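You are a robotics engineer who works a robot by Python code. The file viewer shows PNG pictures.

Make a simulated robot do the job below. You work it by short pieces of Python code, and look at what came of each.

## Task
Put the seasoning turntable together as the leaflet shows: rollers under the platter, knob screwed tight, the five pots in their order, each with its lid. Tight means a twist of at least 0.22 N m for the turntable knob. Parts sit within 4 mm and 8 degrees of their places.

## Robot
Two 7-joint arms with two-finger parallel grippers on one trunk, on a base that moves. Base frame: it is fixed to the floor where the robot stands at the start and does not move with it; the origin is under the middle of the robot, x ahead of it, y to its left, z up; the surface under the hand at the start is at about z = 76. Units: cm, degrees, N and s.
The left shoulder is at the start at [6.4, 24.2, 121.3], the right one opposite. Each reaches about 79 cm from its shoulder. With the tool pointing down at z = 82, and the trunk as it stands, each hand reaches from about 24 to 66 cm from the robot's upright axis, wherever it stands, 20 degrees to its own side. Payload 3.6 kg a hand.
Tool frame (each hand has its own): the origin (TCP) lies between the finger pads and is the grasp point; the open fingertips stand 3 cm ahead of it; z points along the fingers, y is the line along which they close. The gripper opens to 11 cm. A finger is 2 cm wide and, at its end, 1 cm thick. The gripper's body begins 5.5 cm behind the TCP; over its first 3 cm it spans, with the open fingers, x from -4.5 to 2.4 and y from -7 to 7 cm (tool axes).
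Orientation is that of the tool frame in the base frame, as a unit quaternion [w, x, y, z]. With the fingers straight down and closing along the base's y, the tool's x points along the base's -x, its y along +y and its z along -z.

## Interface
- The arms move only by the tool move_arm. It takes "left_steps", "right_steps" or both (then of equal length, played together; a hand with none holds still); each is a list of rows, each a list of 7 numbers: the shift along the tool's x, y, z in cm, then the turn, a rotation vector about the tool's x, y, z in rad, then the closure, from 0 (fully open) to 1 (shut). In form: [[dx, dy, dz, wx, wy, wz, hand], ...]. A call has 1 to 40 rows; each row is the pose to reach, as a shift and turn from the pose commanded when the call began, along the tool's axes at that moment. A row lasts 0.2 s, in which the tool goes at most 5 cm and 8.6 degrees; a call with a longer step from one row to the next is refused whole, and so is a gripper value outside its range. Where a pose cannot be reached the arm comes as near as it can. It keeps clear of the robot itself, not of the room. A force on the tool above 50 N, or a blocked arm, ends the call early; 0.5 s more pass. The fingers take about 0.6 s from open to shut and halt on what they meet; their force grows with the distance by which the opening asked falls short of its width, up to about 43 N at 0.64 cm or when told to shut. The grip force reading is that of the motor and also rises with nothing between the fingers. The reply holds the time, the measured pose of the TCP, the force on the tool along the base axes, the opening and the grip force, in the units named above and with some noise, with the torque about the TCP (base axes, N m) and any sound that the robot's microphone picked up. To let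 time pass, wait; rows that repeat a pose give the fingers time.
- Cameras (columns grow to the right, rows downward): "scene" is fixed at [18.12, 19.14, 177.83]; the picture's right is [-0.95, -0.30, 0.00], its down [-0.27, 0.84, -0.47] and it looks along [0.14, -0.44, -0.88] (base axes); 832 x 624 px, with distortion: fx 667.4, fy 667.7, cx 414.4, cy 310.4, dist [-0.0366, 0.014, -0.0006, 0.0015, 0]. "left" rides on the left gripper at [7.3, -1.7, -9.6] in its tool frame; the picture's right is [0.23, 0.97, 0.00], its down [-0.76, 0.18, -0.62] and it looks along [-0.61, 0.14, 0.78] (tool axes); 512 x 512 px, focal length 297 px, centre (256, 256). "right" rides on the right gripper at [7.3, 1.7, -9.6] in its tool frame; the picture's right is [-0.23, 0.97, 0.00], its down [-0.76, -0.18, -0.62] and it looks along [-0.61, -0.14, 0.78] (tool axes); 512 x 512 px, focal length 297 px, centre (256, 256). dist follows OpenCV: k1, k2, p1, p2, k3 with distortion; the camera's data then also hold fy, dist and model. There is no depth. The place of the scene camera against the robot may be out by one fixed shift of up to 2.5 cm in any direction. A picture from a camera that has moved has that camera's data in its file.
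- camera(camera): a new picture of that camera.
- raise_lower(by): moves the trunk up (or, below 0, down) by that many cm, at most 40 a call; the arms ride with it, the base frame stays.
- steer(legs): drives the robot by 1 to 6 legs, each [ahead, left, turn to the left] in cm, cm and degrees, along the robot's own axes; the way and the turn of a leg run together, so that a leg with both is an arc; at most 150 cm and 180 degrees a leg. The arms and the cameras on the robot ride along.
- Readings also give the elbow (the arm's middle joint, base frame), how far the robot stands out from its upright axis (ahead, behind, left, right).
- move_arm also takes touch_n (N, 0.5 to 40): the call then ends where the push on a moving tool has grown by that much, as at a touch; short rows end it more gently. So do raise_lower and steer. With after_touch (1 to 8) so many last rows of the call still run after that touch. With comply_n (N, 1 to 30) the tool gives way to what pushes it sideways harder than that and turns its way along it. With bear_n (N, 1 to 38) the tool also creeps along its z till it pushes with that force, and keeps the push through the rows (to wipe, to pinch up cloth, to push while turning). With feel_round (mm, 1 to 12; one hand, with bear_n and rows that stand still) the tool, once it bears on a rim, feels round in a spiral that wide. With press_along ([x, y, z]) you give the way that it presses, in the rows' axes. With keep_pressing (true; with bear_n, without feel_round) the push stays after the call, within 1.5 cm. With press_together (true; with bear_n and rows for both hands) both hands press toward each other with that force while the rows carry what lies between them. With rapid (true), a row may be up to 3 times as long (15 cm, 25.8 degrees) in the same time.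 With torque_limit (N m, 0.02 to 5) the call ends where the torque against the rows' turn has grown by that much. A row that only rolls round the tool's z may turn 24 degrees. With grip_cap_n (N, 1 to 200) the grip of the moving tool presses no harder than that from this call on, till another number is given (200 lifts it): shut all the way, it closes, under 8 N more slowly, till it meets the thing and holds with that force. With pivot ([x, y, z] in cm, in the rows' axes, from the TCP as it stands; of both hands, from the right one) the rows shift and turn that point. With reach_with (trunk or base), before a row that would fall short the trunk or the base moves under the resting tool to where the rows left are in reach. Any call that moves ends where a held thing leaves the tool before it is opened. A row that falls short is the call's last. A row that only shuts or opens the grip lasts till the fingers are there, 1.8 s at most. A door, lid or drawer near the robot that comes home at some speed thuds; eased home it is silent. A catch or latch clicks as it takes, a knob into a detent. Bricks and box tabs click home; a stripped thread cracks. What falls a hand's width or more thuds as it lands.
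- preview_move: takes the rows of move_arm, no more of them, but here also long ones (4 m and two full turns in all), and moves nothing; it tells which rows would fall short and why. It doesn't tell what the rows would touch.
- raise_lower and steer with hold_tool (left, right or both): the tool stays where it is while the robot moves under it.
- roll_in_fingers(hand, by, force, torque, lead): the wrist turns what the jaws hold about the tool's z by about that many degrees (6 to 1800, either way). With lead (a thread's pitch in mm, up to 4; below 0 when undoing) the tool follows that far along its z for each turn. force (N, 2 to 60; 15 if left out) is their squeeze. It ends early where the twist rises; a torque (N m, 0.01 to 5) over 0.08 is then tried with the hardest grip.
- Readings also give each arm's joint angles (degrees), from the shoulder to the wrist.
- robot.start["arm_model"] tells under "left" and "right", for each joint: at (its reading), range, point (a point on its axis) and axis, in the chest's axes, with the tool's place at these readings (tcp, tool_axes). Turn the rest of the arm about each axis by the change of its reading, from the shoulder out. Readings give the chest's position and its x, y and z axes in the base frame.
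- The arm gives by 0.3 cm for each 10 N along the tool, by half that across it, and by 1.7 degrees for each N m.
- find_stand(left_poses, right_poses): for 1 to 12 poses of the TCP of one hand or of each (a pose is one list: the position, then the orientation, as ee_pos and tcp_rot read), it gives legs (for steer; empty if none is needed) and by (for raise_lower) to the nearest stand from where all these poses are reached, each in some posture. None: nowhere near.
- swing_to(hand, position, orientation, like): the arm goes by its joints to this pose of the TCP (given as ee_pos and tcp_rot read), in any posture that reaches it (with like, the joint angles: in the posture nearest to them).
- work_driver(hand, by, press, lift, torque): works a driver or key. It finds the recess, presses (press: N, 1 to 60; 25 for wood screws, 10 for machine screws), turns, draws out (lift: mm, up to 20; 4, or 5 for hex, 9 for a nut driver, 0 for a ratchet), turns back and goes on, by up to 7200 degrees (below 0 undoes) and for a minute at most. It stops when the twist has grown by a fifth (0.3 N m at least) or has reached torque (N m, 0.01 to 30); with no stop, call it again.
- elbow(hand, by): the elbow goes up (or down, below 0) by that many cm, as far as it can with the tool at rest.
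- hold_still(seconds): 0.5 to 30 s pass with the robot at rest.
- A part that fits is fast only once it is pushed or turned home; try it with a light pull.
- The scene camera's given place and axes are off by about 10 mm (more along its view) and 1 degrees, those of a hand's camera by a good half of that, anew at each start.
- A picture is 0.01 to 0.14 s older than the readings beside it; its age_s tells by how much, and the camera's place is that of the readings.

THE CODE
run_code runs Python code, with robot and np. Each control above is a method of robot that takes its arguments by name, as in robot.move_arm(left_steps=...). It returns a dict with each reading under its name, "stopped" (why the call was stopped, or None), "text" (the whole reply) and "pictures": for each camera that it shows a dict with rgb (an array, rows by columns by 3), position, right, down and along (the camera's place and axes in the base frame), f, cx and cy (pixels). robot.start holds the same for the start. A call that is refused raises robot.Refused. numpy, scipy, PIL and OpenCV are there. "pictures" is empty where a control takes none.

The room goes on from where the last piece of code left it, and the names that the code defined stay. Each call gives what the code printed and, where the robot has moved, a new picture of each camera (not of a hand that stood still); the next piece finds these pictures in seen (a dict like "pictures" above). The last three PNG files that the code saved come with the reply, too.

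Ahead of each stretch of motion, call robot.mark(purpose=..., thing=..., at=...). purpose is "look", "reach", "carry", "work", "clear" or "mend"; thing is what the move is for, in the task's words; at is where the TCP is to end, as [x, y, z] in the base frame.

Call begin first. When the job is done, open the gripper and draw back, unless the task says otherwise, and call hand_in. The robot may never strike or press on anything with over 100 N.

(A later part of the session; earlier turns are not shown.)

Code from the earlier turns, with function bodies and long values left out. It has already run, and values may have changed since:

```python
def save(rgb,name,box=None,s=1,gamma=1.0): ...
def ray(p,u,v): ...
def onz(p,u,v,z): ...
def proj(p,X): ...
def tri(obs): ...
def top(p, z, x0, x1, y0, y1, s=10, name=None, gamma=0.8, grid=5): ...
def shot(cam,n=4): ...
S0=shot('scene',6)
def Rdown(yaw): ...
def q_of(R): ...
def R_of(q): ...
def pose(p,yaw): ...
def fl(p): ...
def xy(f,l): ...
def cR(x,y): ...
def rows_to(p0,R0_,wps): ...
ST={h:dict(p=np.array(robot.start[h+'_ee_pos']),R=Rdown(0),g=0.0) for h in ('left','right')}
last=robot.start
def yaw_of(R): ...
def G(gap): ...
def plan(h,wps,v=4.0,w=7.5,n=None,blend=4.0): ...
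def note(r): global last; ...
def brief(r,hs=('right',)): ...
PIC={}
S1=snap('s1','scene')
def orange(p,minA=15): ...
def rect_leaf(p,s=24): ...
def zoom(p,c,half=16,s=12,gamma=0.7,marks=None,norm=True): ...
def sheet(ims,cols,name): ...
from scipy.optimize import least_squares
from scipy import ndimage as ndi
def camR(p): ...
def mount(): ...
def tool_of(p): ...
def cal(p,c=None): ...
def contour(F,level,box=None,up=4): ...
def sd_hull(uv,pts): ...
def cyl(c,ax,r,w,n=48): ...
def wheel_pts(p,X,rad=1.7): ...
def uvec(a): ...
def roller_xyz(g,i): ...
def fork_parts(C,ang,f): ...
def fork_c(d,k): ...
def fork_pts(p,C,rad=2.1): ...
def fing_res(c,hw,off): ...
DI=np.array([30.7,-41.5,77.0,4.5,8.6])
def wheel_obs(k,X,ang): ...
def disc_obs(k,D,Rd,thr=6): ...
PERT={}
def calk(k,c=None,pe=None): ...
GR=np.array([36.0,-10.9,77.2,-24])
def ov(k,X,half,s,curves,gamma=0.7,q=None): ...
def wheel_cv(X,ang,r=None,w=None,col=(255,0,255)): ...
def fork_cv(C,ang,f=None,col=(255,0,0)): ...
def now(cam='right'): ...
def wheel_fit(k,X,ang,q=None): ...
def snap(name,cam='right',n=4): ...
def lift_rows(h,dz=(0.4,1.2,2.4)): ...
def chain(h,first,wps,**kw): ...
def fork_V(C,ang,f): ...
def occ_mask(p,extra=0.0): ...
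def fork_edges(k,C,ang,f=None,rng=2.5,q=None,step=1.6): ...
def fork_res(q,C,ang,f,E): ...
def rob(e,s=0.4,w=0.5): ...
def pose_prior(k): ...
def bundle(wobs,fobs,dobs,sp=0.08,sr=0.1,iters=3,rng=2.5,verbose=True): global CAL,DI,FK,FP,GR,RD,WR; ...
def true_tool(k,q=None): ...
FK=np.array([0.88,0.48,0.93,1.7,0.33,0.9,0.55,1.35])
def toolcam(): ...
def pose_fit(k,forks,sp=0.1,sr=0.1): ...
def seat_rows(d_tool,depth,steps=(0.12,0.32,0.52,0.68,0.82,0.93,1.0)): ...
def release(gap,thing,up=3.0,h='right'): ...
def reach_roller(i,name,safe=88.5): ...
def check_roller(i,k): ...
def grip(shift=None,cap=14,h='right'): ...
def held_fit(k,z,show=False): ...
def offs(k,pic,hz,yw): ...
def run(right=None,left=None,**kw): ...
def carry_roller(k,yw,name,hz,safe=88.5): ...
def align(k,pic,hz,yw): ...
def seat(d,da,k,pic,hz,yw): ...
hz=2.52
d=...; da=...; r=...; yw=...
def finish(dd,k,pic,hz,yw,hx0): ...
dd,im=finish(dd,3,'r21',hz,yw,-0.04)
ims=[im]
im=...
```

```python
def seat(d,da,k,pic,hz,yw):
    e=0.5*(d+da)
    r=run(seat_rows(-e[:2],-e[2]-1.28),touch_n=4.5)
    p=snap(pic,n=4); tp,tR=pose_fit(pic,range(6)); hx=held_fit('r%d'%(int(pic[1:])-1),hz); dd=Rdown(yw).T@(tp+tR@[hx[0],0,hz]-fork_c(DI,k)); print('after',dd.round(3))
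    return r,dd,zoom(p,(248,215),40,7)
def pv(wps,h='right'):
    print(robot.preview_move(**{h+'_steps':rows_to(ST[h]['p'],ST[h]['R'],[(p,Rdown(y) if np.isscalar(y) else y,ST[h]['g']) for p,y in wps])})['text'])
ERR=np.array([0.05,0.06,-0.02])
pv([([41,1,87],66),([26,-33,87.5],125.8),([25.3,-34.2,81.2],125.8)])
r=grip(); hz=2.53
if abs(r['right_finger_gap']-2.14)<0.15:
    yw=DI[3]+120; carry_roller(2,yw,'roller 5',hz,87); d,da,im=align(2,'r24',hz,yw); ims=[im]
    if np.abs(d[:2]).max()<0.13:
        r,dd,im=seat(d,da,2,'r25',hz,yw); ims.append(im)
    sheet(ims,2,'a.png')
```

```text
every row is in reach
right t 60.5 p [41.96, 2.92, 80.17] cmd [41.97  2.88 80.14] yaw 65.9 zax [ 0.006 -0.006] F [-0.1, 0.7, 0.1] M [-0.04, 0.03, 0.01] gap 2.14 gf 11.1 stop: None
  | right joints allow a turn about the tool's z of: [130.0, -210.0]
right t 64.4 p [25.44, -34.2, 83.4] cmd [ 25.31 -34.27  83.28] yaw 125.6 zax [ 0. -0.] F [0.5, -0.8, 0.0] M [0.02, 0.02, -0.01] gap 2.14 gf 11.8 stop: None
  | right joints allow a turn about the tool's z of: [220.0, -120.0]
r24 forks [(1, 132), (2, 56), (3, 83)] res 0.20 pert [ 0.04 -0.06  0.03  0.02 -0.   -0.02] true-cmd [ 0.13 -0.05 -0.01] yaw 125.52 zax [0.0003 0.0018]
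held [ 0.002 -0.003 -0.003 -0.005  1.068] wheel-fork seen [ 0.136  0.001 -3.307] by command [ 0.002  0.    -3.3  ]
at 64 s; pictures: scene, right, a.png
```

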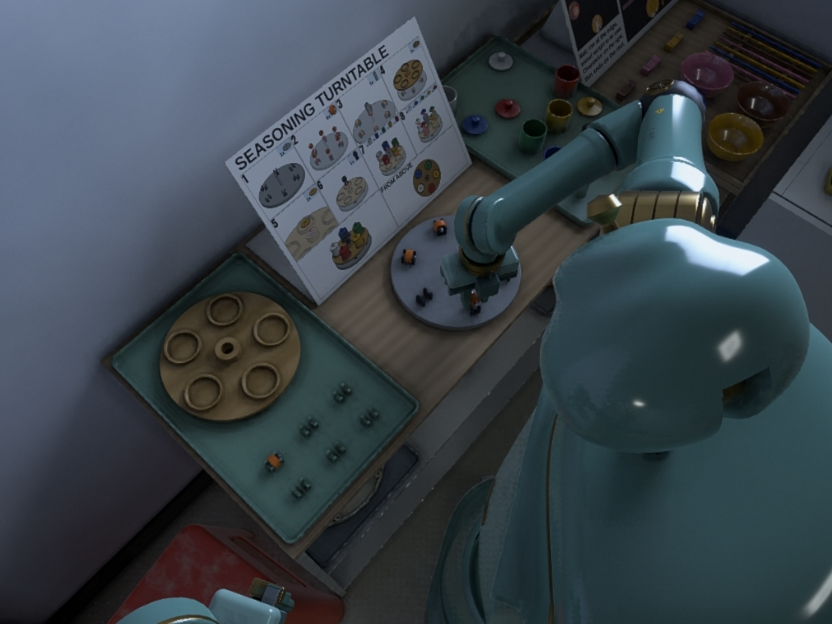

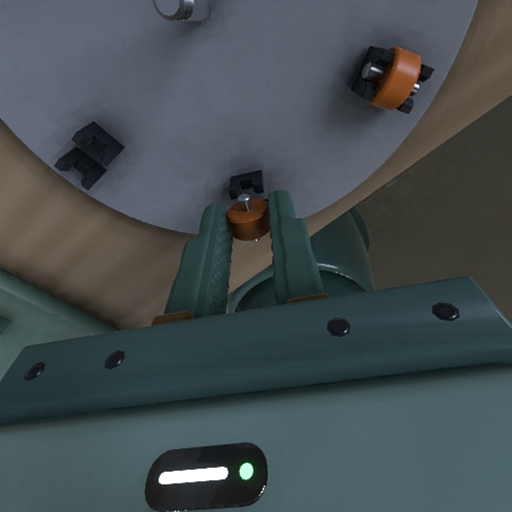

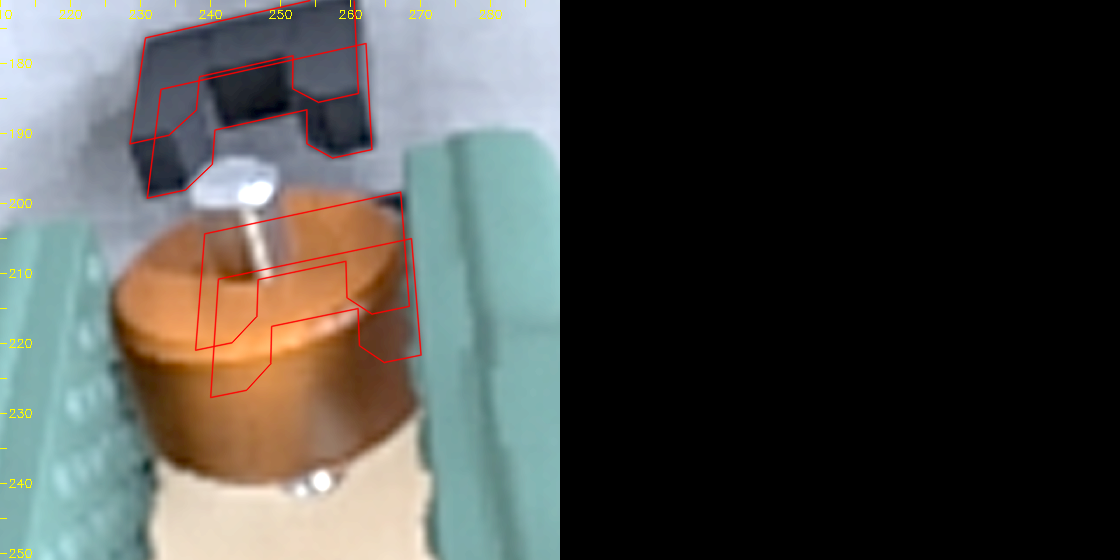

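```python
r,dd,im=seat(d,0.65*d+0.35*da,2,'r25',hz,yw); ims=[im]
if -dd[2]<1.48:
    release(3.8,'roller 5'); p=snap('r26',n=3); ims.append(zoom(p,(252,190),40,7))
    reach_roller(5,'roller 6',safe=87); w,im=check_roller(5,'r27'); ims.append(im); print(last['right_elbow'],last['right_joint angles'])
sheet(ims,2,'a.png')
```

```text
right t 66.6 p [25.34, -34.15, 81.33] cmd [ 25.24 -34.17  81.35] yaw 126.0 zax [ 0. -0.] F [0.4, -0.6, 0.6] M [-0.02, -0.02, 0.0] gap 2.14 gf 11.3 stop: stopped in row 7 (right hand): the force on the tool changed by as much as was asked; the commanded pose now lies on the row's line, as far along as the tool got
  | right joints allow a turn about the tool's z of: [230.0, -120.0] / stopped in row 7 (right hand): the force on the tool changed by as much as was asked; the commanded pose now lies on the row's line, as far along as the tool got
r25 forks [(1, 149), (2, 46), (3, 101)] res 0.19 pert [-0.04 -0.07  0.05 -0.01  0.01 -0.08] true-cmd [ 0.09  0.   -0.13] yaw 126.04 zax [0.001  0.0002]
after [-0.036 -0.003 -1.258]
right t 68.1 p [25.3, -34.26, 84.4] cmd [ 25.24 -34.17  84.35] yaw 126.0 zax [0.001 0.002] F [-0.4, -0.1, 0.7] M [0.04, 0.03, 0.01] gap 3.83 gf 0.1 stop: None
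  | right joints allow a turn about the tool's z of: [220.0, -120.0]
right t 71.4 p [47.3, 0.47, 80.03] cmd [47.47  0.41 80.16] yaw 66.2 zax [-0.001 -0.003] F [0.7, -0.7, -0.5] M [0.0, -0.02, 0.04] gap 3.83 gf 0.0 stop: None
  | right joints allow a turn about the tool's z of: [160.0, -200.0]
roller 5 in tool [-0.049 -0.038  2.487] true-cmd [-0.13  0.06 -0.14]
[28.62, -21.45, 99.34] [49.5, -0.4, -58.2, 69.1, 73.3, -115.8, 25.3]
at 71 s; pictures: scene, right, a.png
```

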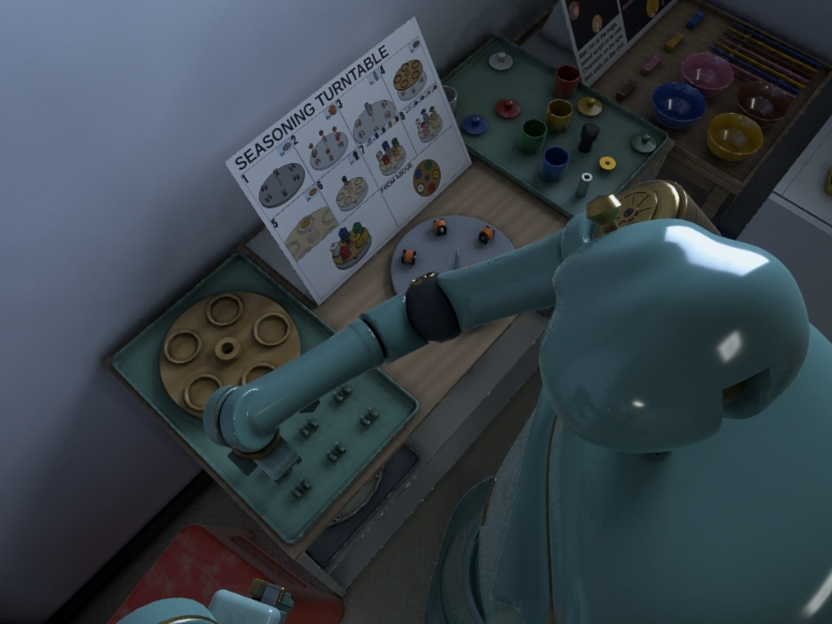

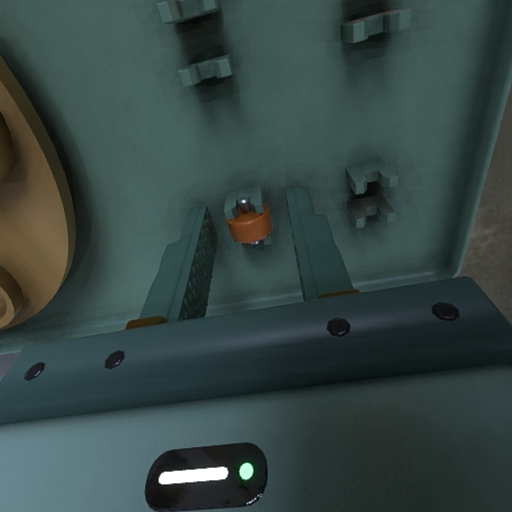

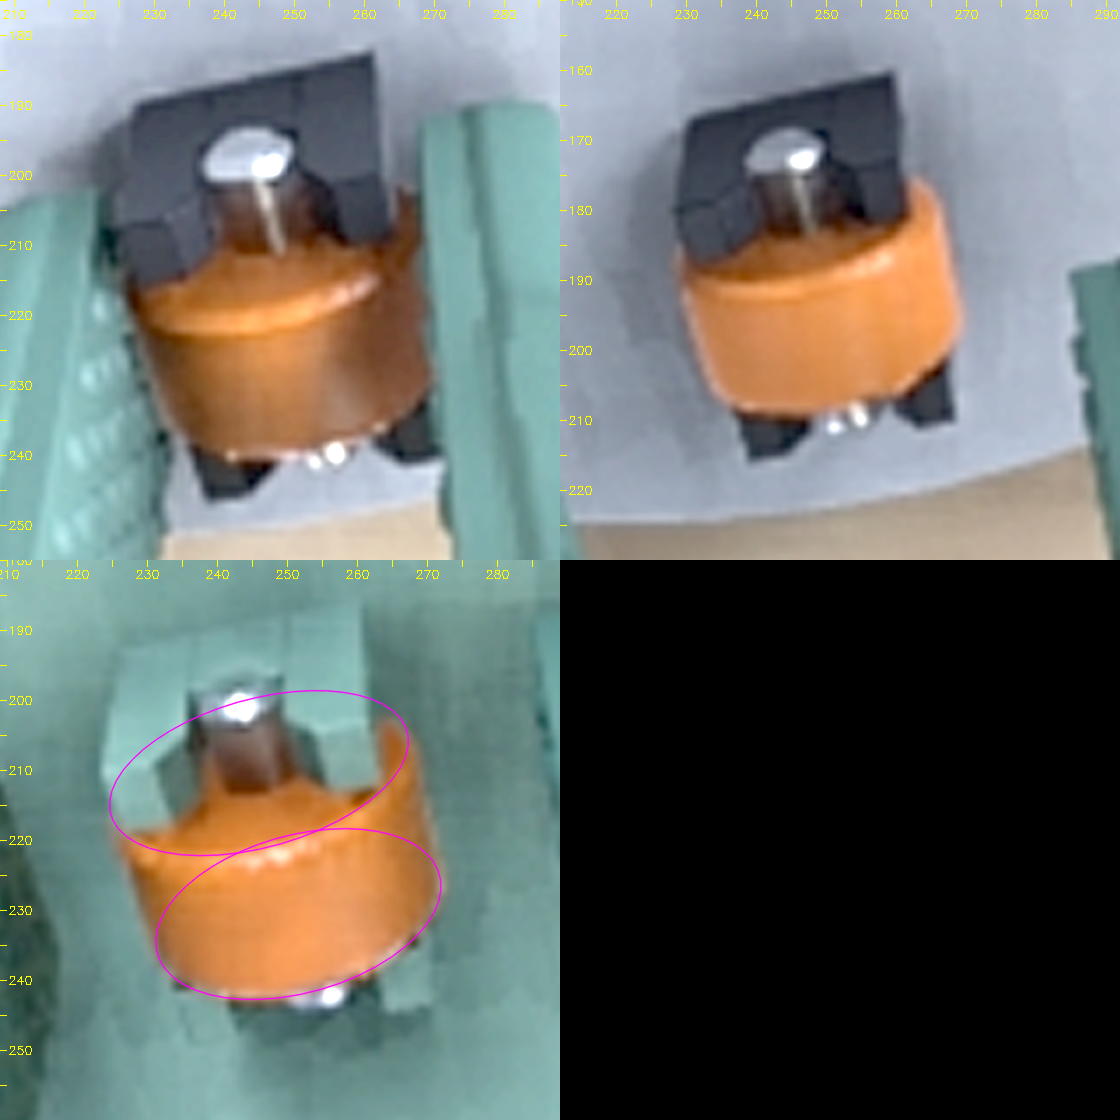

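```python
r=grip(); hz=2.5
if abs(r['right_finger_gap']-2.14)<0.15:
    yw=DI[3]+60; carry_roller(1,yw,'roller 6',hz,87); d,da,im=align(1,'r28',hz,yw); ims=[im]
    if np.abs(d[:2]-da[:2]).max()<0.14:
        r,dd,im=seat(d,0.3*d+0.7*da,1,'r29',hz,yw); ims.append(im)
    sheet(ims,2,'a.png')
```

```text
right t 73.0 p [47.34, 0.49, 80.05] cmd [47.47  0.41 80.16] yaw 65.9 zax [-0.001 -0.003] F [1.8, -0.1, 1.5] M [0.02, -0.03, 0.04] gap 2.11 gf 11.6 stop: None
  | right joints allow a turn about the tool's z of: [160.0, -200.0]
right t 76.9 p [34.0, -33.21, 83.05] cmd [ 33.78 -33.41  83.25] yaw 65.9 zax [-0.001 -0.003] F [-0.2, 0.3, -0.1] M [-0.04, -0.02, -0.04] gap 2.11 gf 11.5 stop: None
  | right joints allow a turn about the tool's z of: [160.0, -180.0]
r28 forks [(0, 73), (1, 59), (2, 77)] res 0.18 pert [ 0.1  -0.17  0.14  0.02 -0.03  0.01] true-cmd [ 0.13  0.14 -0.27] yaw 65.71 zax [-0.0009 -0.0038]
held [-0.043 -0.001  0.001 -0.004  1.074] wheel-fork seen [-0.138 -0.046 -3.049] by command [-0.043 -0.    -3.3  ]
right t 79.2 p [33.75, -33.27, 81.37] cmd [ 33.71 -33.49  81.39] yaw 65.9 zax [-0.001 -0.003] F [-1.6, -0.3, 0.7] M [0.01, 0.03, 0.0] gap 2.11 gf 11.8 stop: stopped in row 7 (right hand): the force on the tool changed by as much as was asked; the commanded pose now lies on the row's line, as far along as the tool got
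  | right joints allow a turn about the tool's z of: [170.0, -180.0] / stopped in row 7 (right hand): the force on the tool changed by as much as was asked; the commanded pose now lies on the row's line, as far along as the tool got
r29 forks [(0, 85), (1, 41), (2, 90)] res 0.15 pert [ 0.01 -0.11  0.03  0.02 -0.05 -0.08] true-cmd [ 0.16  0.12 -0.18] yaw 65.73 zax [-0.0003 -0.0034]
after [-0.033 -0.045 -1.279]
at 79 s; pictures: scene, right, a.png
```

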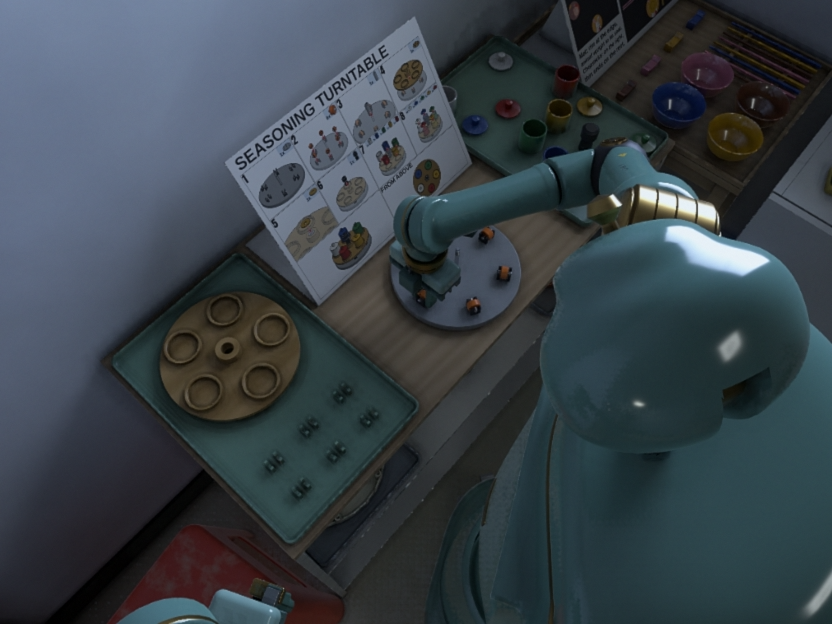

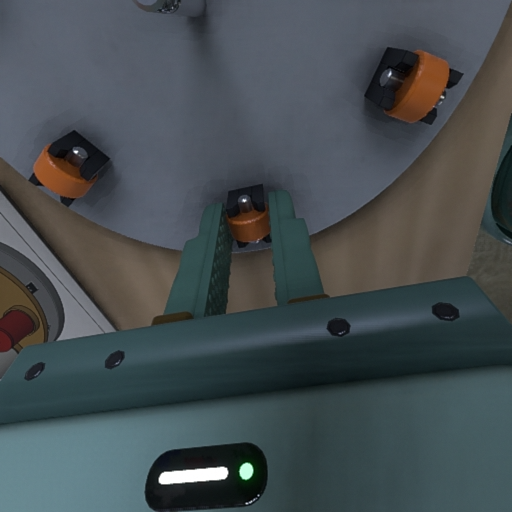

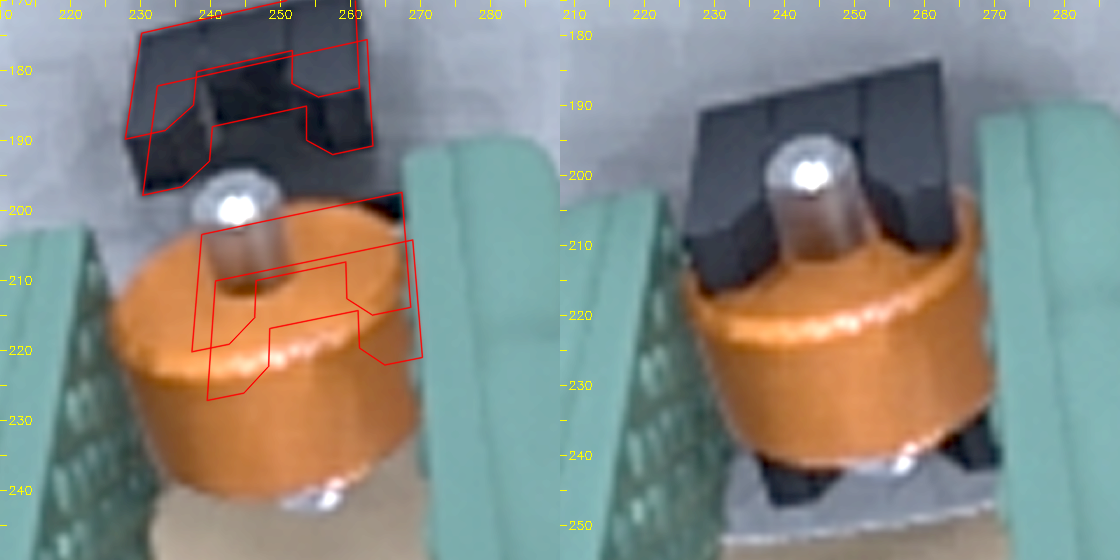

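```python
release(3.8,'roller 6'); p=snap('r30',n=3); pose_fit('r30',range(6))
S2=snap('s2','scene',8)
ims=[]
for k in ('r1','r15','r24','r28','r30','r0'):
    q=calk(k); X=np.array(DI[:3]); cv=[(cyl(X+[0,0,z],[0,0,1],0.4,0)[:48],(255,0,0)) for z in (0,5,6)]
    ims.append(ov(k,X+[0,0,4],40,5,cv))
sheet(ims,3,'a.png')
save(S2['rgb'],'b.png',(430,30,680,230),5,0.7)
```

```text
right t 80.6 p [33.8, -33.4, 84.34] cmd [ 33.71 -33.49  84.39] yaw 65.9 zax [ 0.    -0.004] F [-0.1, -0.4, -0.3] M [-0.03, 0.0, 0.06] gap 3.83 gf 0.1 stop: None
  | right joints allow a turn about the tool's z of: [160.0, -180.0]
r30 forks [(0, 63), (1, 49), (2, 71)] res 0.14 pert [-0.05 -0.09  0.11  0.02 -0.03 -0.03] true-cmd [ 0.02 -0.   -0.19] yaw 65.71 zax [ 0.0021 -0.0047]
at 81 s; pictures: scene, right, a.png, b.png
```

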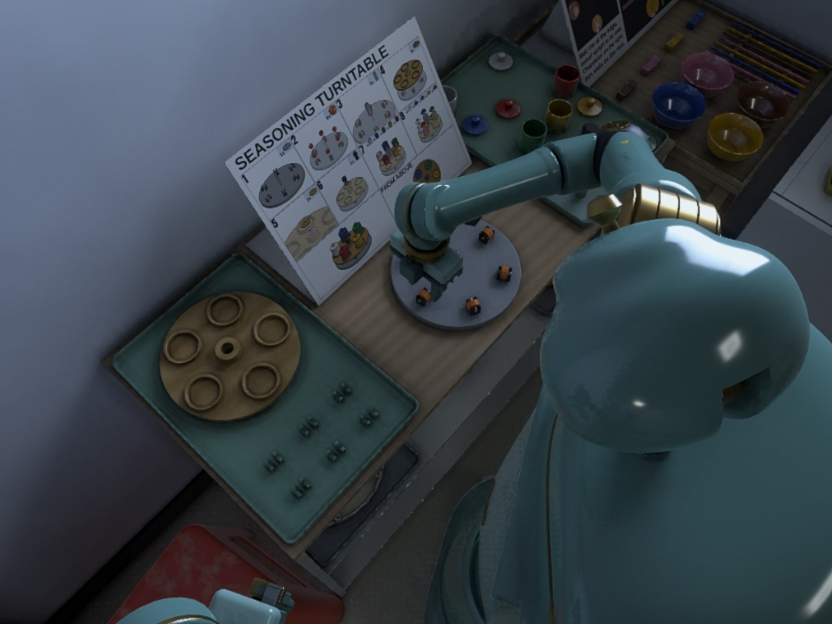

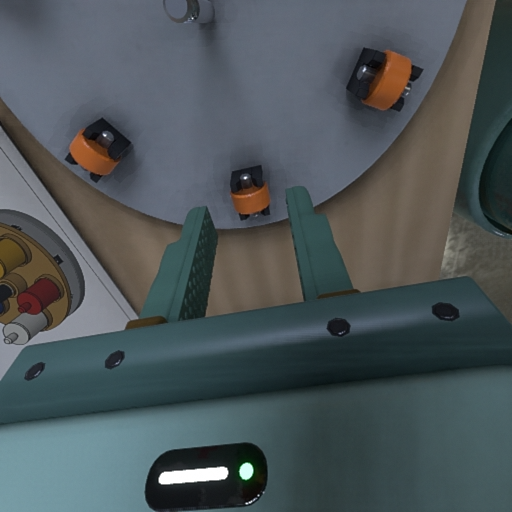

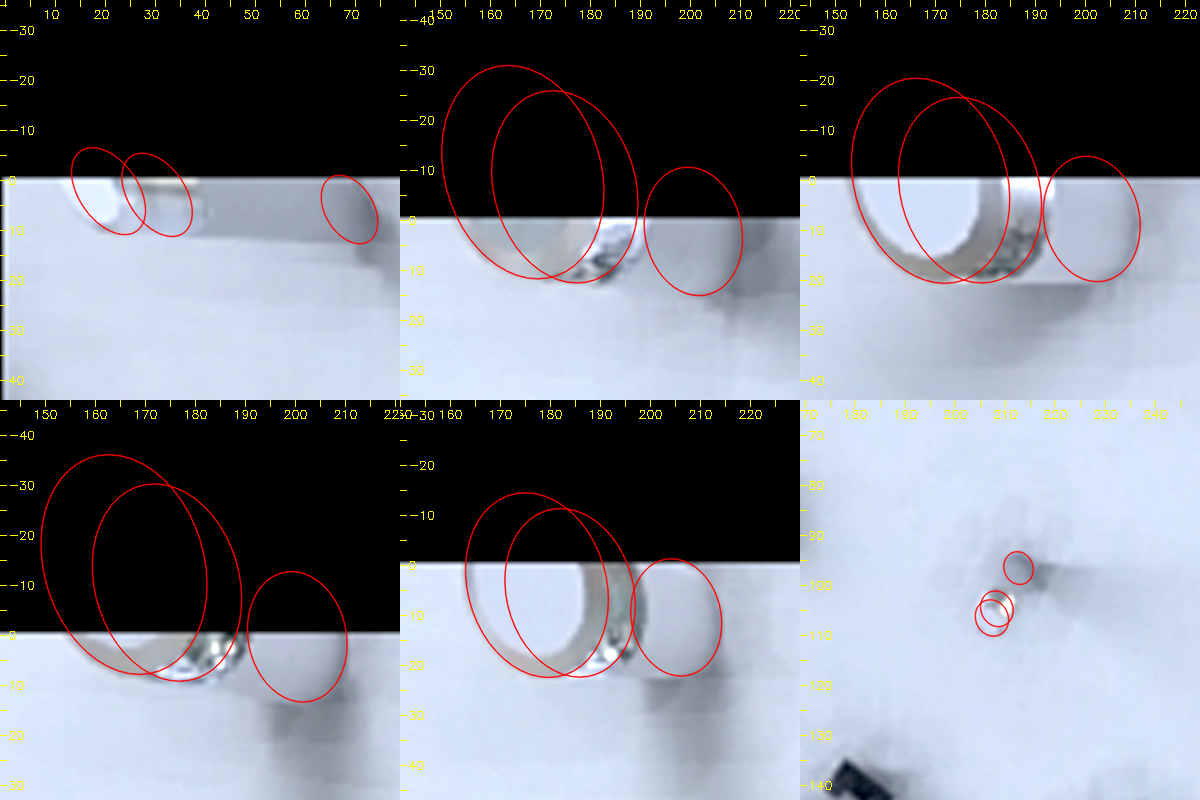

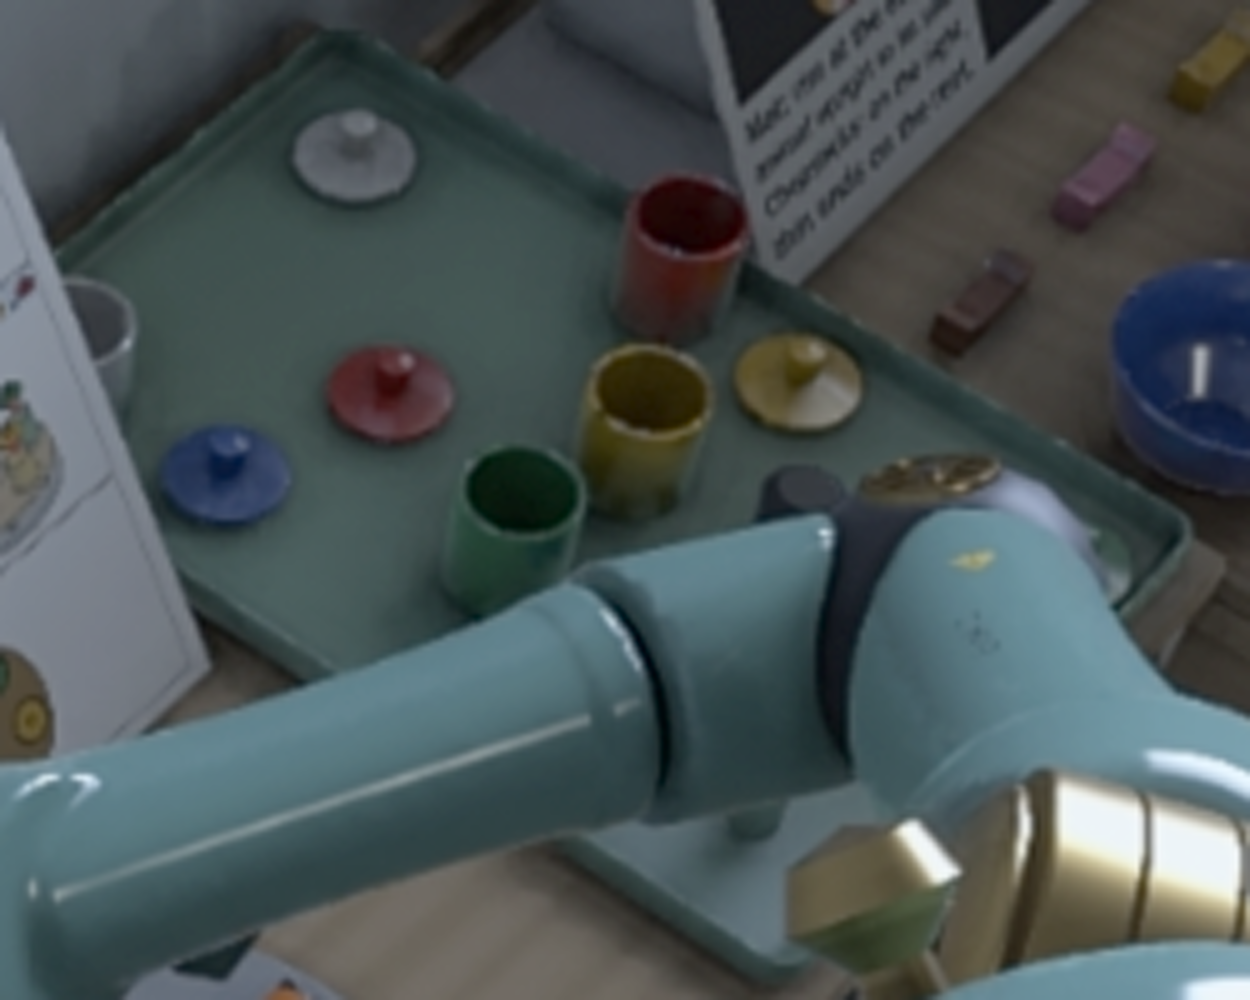

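```python
PIC['s0']=S0; S0['I']=np.log(ndi.gaussian_filter(S0['rgb'].astype(float).mean(2),0.5)+25); S0['occ']=np.zeros((624,832),np.uint8)
def scal(c,p=None): return cal(S0 if p is None else p,c)
cen=[c for c,a in orange(S1,40)]
def cen_model(q,X): return proj(q,X+[0,0,0.25])[0]
idx=[1,0,3,2,5,4]
SC=np.zeros(6)
# leaflet points from the hand camera (r0 + r1) are too weak; use rollers, post and forks
pts3=[roller_xyz(GR,i)+[0,0,0.2] for i in idx]+[np.array(DI[:3]),np.array(DI[:3])+[0,0,6.2]]
pts2=list(cen)+[(380+532/7-0.43,205+443/7-0.43),(380+547/7-0.43,205+305/7-0.43)]
f0=lambda c:(proj(scal(c),np.array(pts3))-np.array(pts2)).ravel()
SC=least_squares(lambda c:np.r_[f0(c)/0.5,c[:3]/1.5,c[3:]/1.0],SC).x
for rng in (2.5,1.75,1.75):
    q=scal(SC); Fo=[(i,fork_edges('s0',fork_c(DI,i),DI[3]+60*i,rng=rng,q=q,step=1.0)) for i in range(6)]; Fo=[x for x in Fo if x[1] is not None]
    f1=lambda c:np.concatenate([fork_res(scal(c),fork_c(DI,i),DI[3]+60*i,FK,E) for i,E in Fo]) if Fo else np.zeros(0)
    SC=least_squares(lambda c:np.r_[rob(f1(c)),f0(c)/0.4,c[:3]/1.5,c[3:]/1.0],SC).x
print(SC.round(2),f0(SC).round(1),len(Fo))
QS=scal(SC)
def sov(p,X,half,s,curves):
    PIC['_']=p; return ov('_',X,half,s,curves,q=QS)
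def circ(X,r,col=(255,0,0)): return (cyl(np.array(X,float),[0,0,1],r,0)[:48],col)
TZ=GR[2]-1.3; print('tray floor',TZ)
sl=onz(QS,440+565/4-0.4,775/4-0.4,TZ); print('sleeve foot',sl)
for hgt in (4,4.5,5): print(hgt,onz(QS,440+587/4-0.4,708/4-0.4,TZ+hgt))
sheet([zoom(S0,(585,180),32,14),zoom(S0,(598,148),32,14),zoom(S1,(228,350),32,14),sov(S0,np.array(DI[:3]),75,6,[circ(DI[:3],11.5)]+sum([fork_cv(fork_c(DI,i),DI[3]+60*i) for i in range(6)],[]))[:896,:896]][:2],2,'a.png')
sheet([zoom(S1,(230,355),80,6)],1,'b.png')
```

```text
[-1.02 -0.03 -0.53 -0.14  0.19  0.48] [-0.3 -0.2 -0.1 -0.1 -0.1 -0.  -0.  -0.  -0.   0.1  0.2  0.  -0.2 -0.2 -0.3  0.4] 6
tray floor 76.31660639387415
sleeve foot [ 12.06716459 -64.77588116  76.31660639]
4 [ 12.06953363 -65.60559712  80.31660639]
4.5 [ 12.10500226 -65.17056272  80.81660639]
5 [ 12.14047088 -64.73552832  81.31660639]
at 81 s; pictures: a.png, b.png
```

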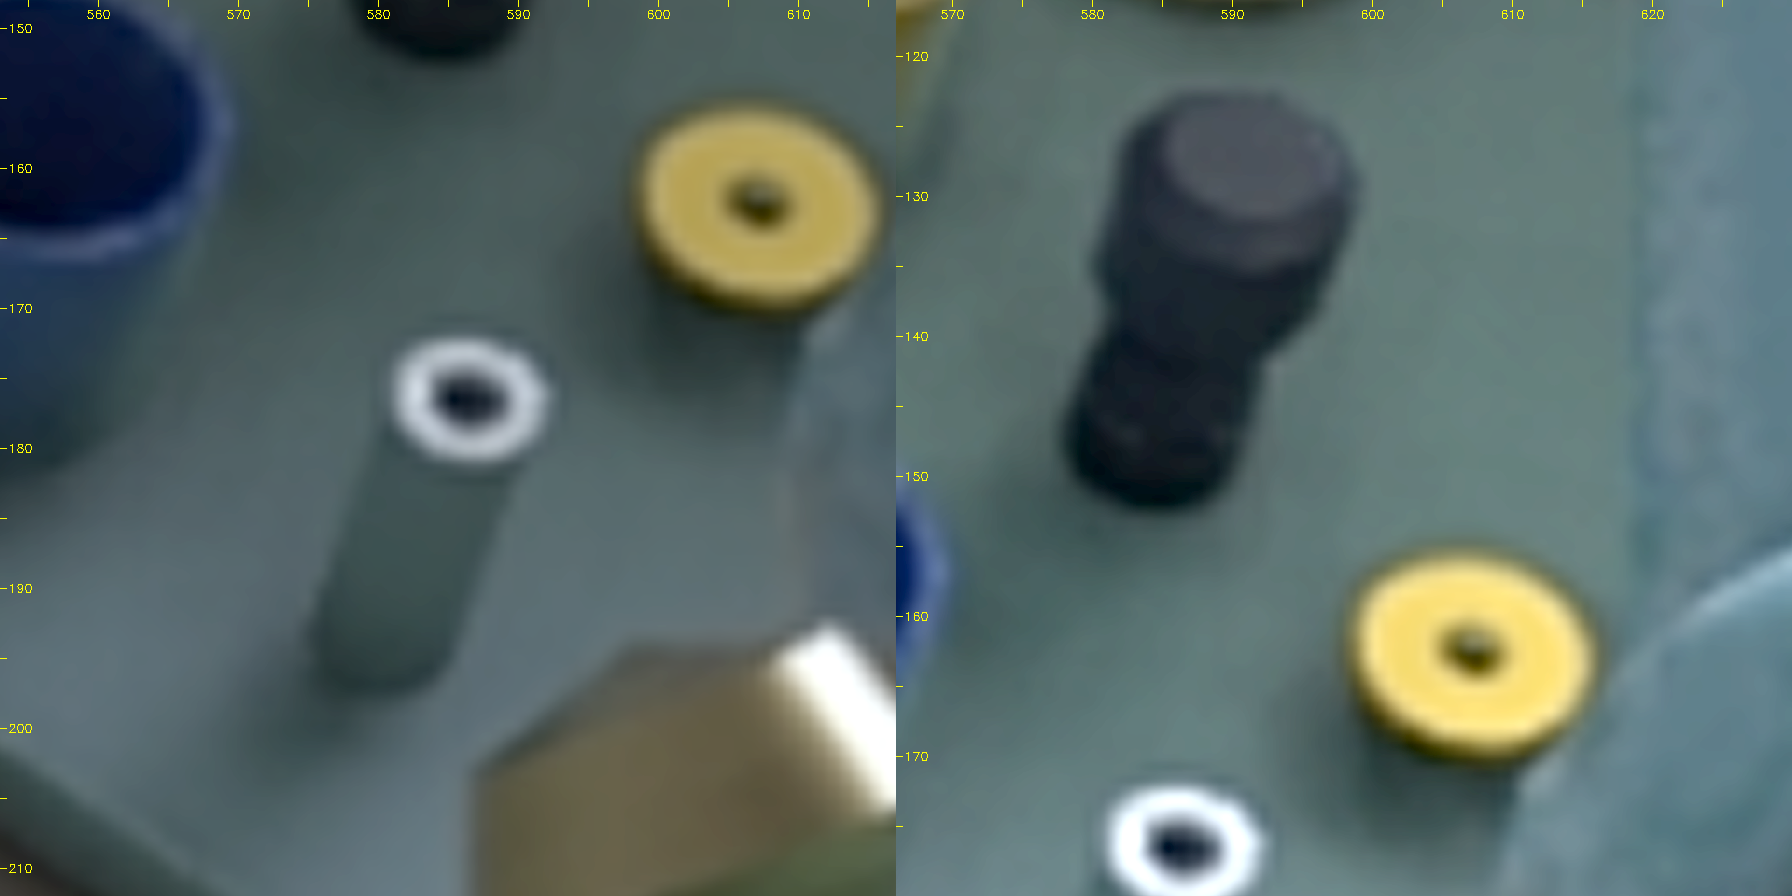

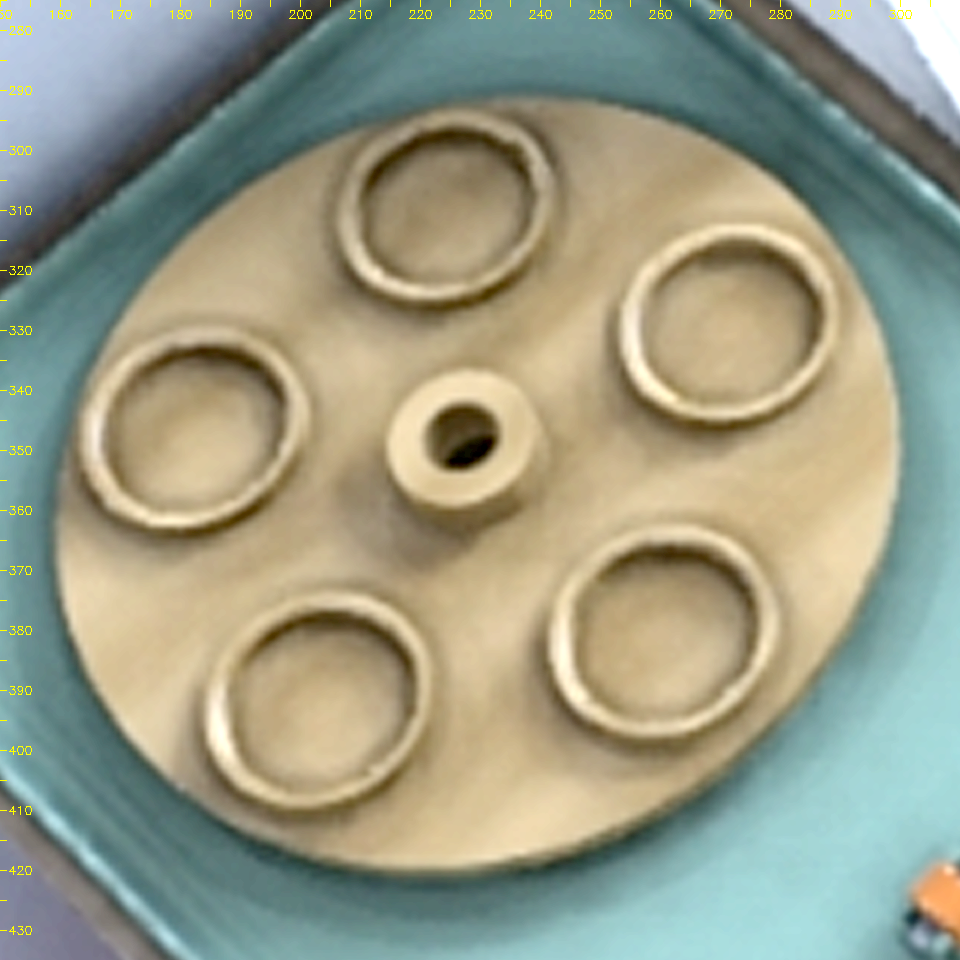

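```python
SL=np.array([12.1,-64.75,81.3])
pv([([33,-35,89],60),([13,-63,90],-24),([12.1,-64.75,82],-24),([12.1,-64.75,90],-24),([30.3,-41.1,93],-24),([30.3,-41.1,83],-24)])
robot.mark(purpose='reach',thing='sleeve',at=[12.1,-64.75,82.2])
r=run(plan('right',[([33.4,-34,89.5],62,G(3.8)),([13,-63.5,90.5],-24,None),(SL+[0,0,6.2],-24,None)]))
p=snap('r31',n=6); print(r['right_elbow'],r['right_joint angles']); save(p['rgb'],'a.png',(0,0,512,340),2.5,0.7)
```

```text
every row is in reach
right t 84.1 p [12.27, -64.89, 87.56] cmd [ 12.1  -64.75  87.5 ] yaw -24.0 zax [-0.001 -0.004] F [0.5, 0.1, 0.0] M [0.02, 0.01, -0.03] gap 3.83 gf 0.0 stop: None
  | right joints allow a turn about the tool's z of: [200.0, -180.0]
[2.81, -53.6, 131.56] [26.5, 115.4, -89.0, 98.4, 135.8, -30.5, -9.0]
at 84 s; pictures: scene, right, a.png
```

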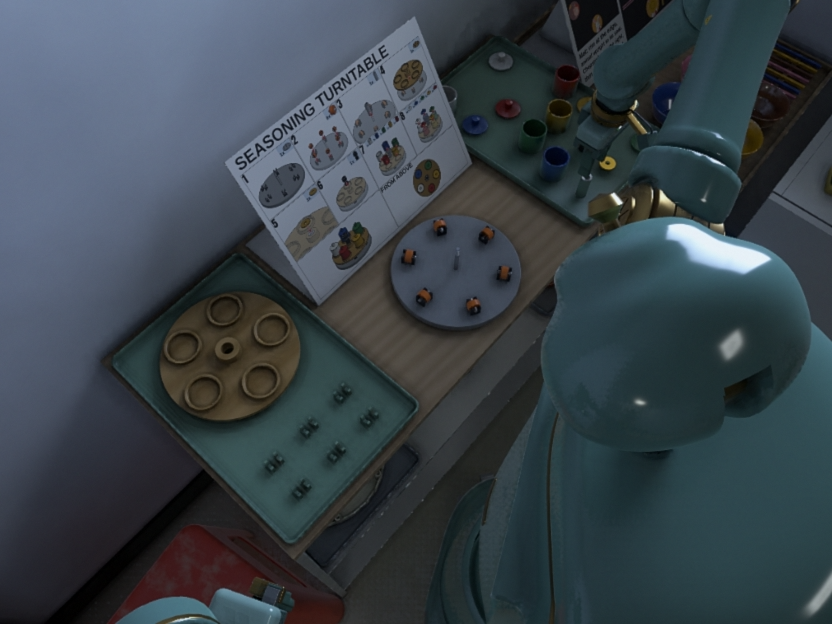

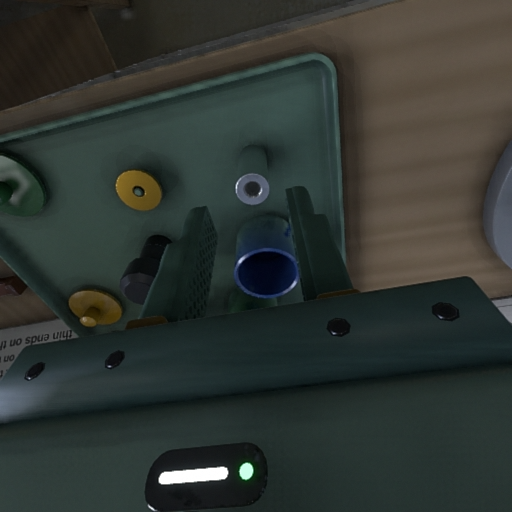

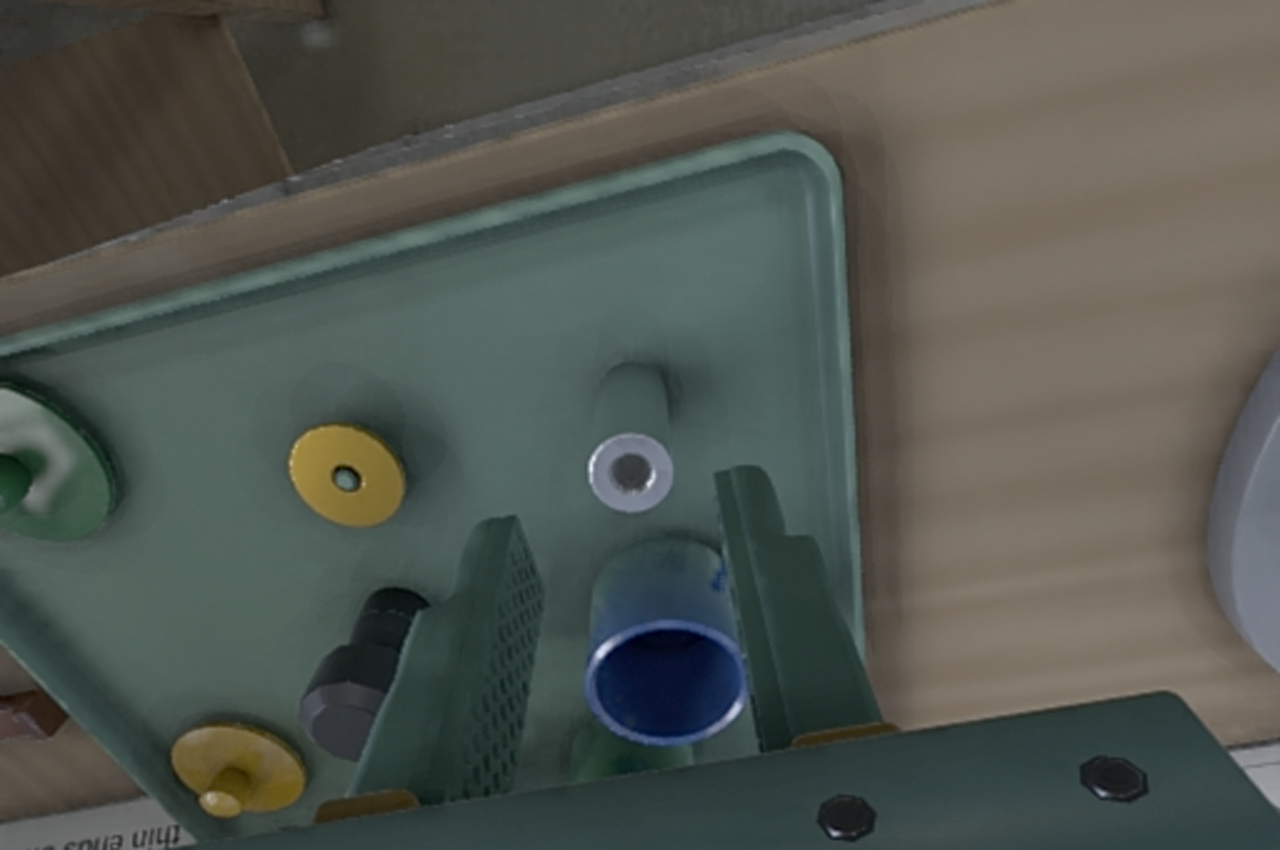

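```python
def Q(k):
    if k[0]=='s': return cal(PIC[k],SC)
    if k not in PERT: PERT[k]=np.r_[pose_prior(k),0,0,0]
    return calk(k)
PIC['s1']=S1;PIC['s2']=S2
def circ_edges(k,X,r,rng=3,arc=None,pol=0,ch=None,q=None,useocc=True,N=72,thr=2.0):
    p=PIC[k]; q=Q(k) if q is None else q
    if 'B' not in p: p['B']=ndi.gaussian_filter(p['rgb'].astype(float),(0.6,0.6,0))
    if k[0]=='r' and 'occf' not in p:
        tmp=dict(p); tmp['rgb']=np.zeros_like(p['rgb']); p['occf']=occ_mask(tmp)
    X=np.array(X,float); an=np.arange(0,360,360/N); out=[]; Hh,Ww=p['rgb'].shape[:2]
    to=q['position']-X; a0=np.degrees(np.arctan2(to[1],to[0]))
    for a in an:
        da=abs((a-a0+180)%360-180)
        if arc is not None and not(arc[0]<=da<=arc[1]): continue
        c=proj(q,X+r*uvec(a))[0]
        if not(rng+2<c[0]<Ww-rng-3 and rng+2<c[1]<Hh-rng-3): continue
        if k[0]=='r' and useocc and p['occf'][int(c[1]),int(c[0])]: continue
        t=proj(q,X+r*uvec(a+1))[0]-c; n=np.array([t[1],-t[0]]); n/=np.linalg.norm(n)
        if n@(proj(q,X+(r+0.05)*uvec(a))[0]-c)<0: n=-n
        s=np.arange(-rng-0.5,rng+0.51,0.25)
        pr=np.stack([ndi.map_coordinates(p['B'][...,j],[c[1]+s*n[1],c[0]+s*n[0]],order=1) for j in range(3)],1); gr=np.gradient(pr,axis=0)*4
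        g=np.linalg.norm(gr,axis=1) if pol==0 else pol*(gr@(np.array(ch if ch is not None else [1,1,1.])/np.linalg.norm(ch if ch is not None else [1,1,1.])))
        i=2+g[2:-2].argmax()
        if i in (2,len(s)-3) or g[i]<thr: continue
        lo,hi=max(i-4,0),i+5; w=np.clip(g[lo:hi]-0.6*g[i],0,None); out.append(c+n*(w@s[lo:hi]/w.sum()))
    return np.array(out).reshape(-1,2)
def circ_res(q,X,r,pts):
    Y=np.atleast_2d(onz(q,pts[:,0],pts[:,1],X[2])); e=Y[:,:2]-X[:2]; rr=np.linalg.norm(e,axis=1); F=Y.copy(); F[:,:2]=X[:2]+e/rr[:,None]*r
    return np.sign(rr-r)*np.linalg.norm(proj(q,F)-pts,axis=1)
def cfit(keys,X,r,sz=None,sr=None,rngs=(4,2.5,1.75),qs=None,quiet=False,**kw):
    x=np.r_[X,r].astype(float); x0=x.copy()
    for rng in rngs:
        E=[(k,(qs or {}).get(k) or Q(k)) for k in keys]; E=[(k,q,circ_edges(k,x[:3],x[3],rng=rng if k[0]=='r' else min(rng,2.5),q=q,**kw)) for k,q in E]; E=[e for e in E if len(e[2])>4]
        f=lambda x:np.concatenate([circ_res(q,x[:3],x[3],pts) for k,q,pts in E])
        x=least_squares(lambda x:np.r_[rob(f(x),0.4 if rng<3 else 1.2),(x[2]-x0[2])/(sz or 5),(x[3]-x0[3])/(sr or 5)],x).x
    if not quiet: print('circle',x.round(3),[(k,len(pts),round(float(np.median(np.abs(circ_res(q,x[:3],x[3],pts)))),2)) for k,q,pts in E])
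    return x
def show(k,X,half,s,cs): return ov(k,np.array(X[:3],float),half,s,[circ(c[:3],c[3]) for c in cs],q=Q(k))
X,e=tri([(Q('s0'),586.5,176.4),(Q('r31'),252,188.5)]); print(X,e)
sl=cfit(['r31','s0'],X,0.9,pol=-1); print(cfit(['r31'],sl[:3],0.9,sz=0.01,pol=-1))
hole=cfit(['r31'],sl[:3],0.5,sz=0.01,pol=1)
X,e=tri([(Q('s0'),607.2,162.3),(Q('r31'),138.5,190.5)]); print(X,e)
wa=cfit(['r31','s0'],X,1.5,pol=-1,ch=[1,0.3,-1])
print('foot',onz(Q('r31'),254.3,145,TZ))
sheet([show('r31',sl,50,8,[sl,hole,np.r_[sl[:2],TZ,sl[3]]]),show('r31',wa,50,8,[wa])],2,'a.png')
```

```text
[ 12.24670661 -64.67235392  81.61519557] [array([-0.4, -0.7]), array([ 0. , -2.7])]
circle [ 12.452 -64.845  81.489   1.014] [('r31', 72, 0.09), ('s0', 46, 1.04)]
circle [ 12.453 -64.846  81.489   1.013] [('r31', 72, 0.08)]
[ 12.45343051 -64.8461718   81.48866017   1.01349904]
circle [ 12.418 -64.808  81.489   0.471] [('r31', 72, 0.15)]
[  8.78205344 -72.30044891  78.12583328] [array([-0.3, -0.6]), array([-0.1, -2. ])]
circle [  8.943 -72.682  77.753   1.614] [('r31', 72, 0.07), ('s0', 45, 0.94)]
foot [ 11.82271792 -64.18175776  76.31660639]
at 84 s; pictures: a.png
```

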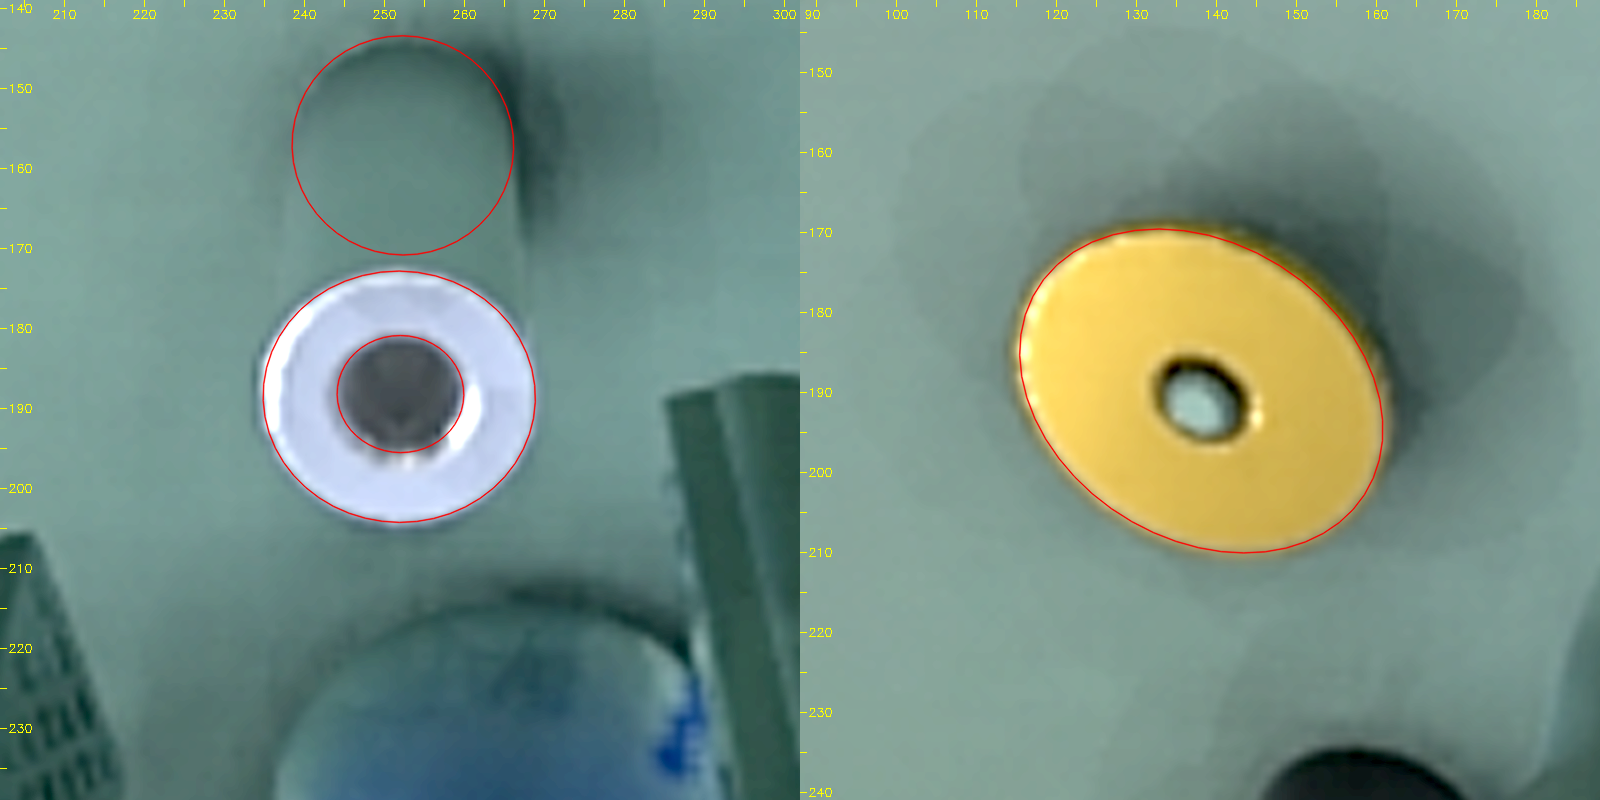

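```python
tp,tR=true_tool('r31'); print(tp.round(2),(tp-ST['right']['p']).round(2))
e=0.5*((tp-ST['right']['p'])+ERR)
g=np.r_[sl[:2],82.2]-e
r=run(plan('right',[(g+[0,0,1.5],None,None),(g,None,None)],v=1.8))
p=snap('r32',n=5); Q('r32'); tp,tR=true_tool('r32')
c=cfit(['r32'],sl[:3],sl[3],sr=0.005,sz=0.15,pol=-1); print('in tool',(tR.T@(c[:3]-tp)).round(3))
c2=cfit(['r31','r32'],sl[:3],sl[3],pol=-1)
sheet([show('r32',c,70,6,[c,np.r_[c[:2],TZ,c[3]]])],1,'a.png')
```

```text
[ 12.29 -64.85  87.58] [ 0.19 -0.1   0.08]
right t 85.4 p [12.42, -64.77, 82.26] cmd [ 12.33 -64.83  82.17] yaw -23.9 zax [-0.002 -0.002] F [-0.4, 0.4, -0.2] M [0.0, 0.01, -0.01] gap 3.83 gf 0.0 stop: None
  | right joints allow a turn about the tool's z of: [200.0, -180.0]
circle [ 12.338 -64.797  81.434   1.013] [('r32', 72, 0.16)]
in tool [ 0.032 -0.055  0.728]
circle [ 12.699 -65.076  80.792   1.069] [('r31', 72, 0.25), ('r32', 72, 0.21)]
at 85 s; pictures: scene, right, a.png
```

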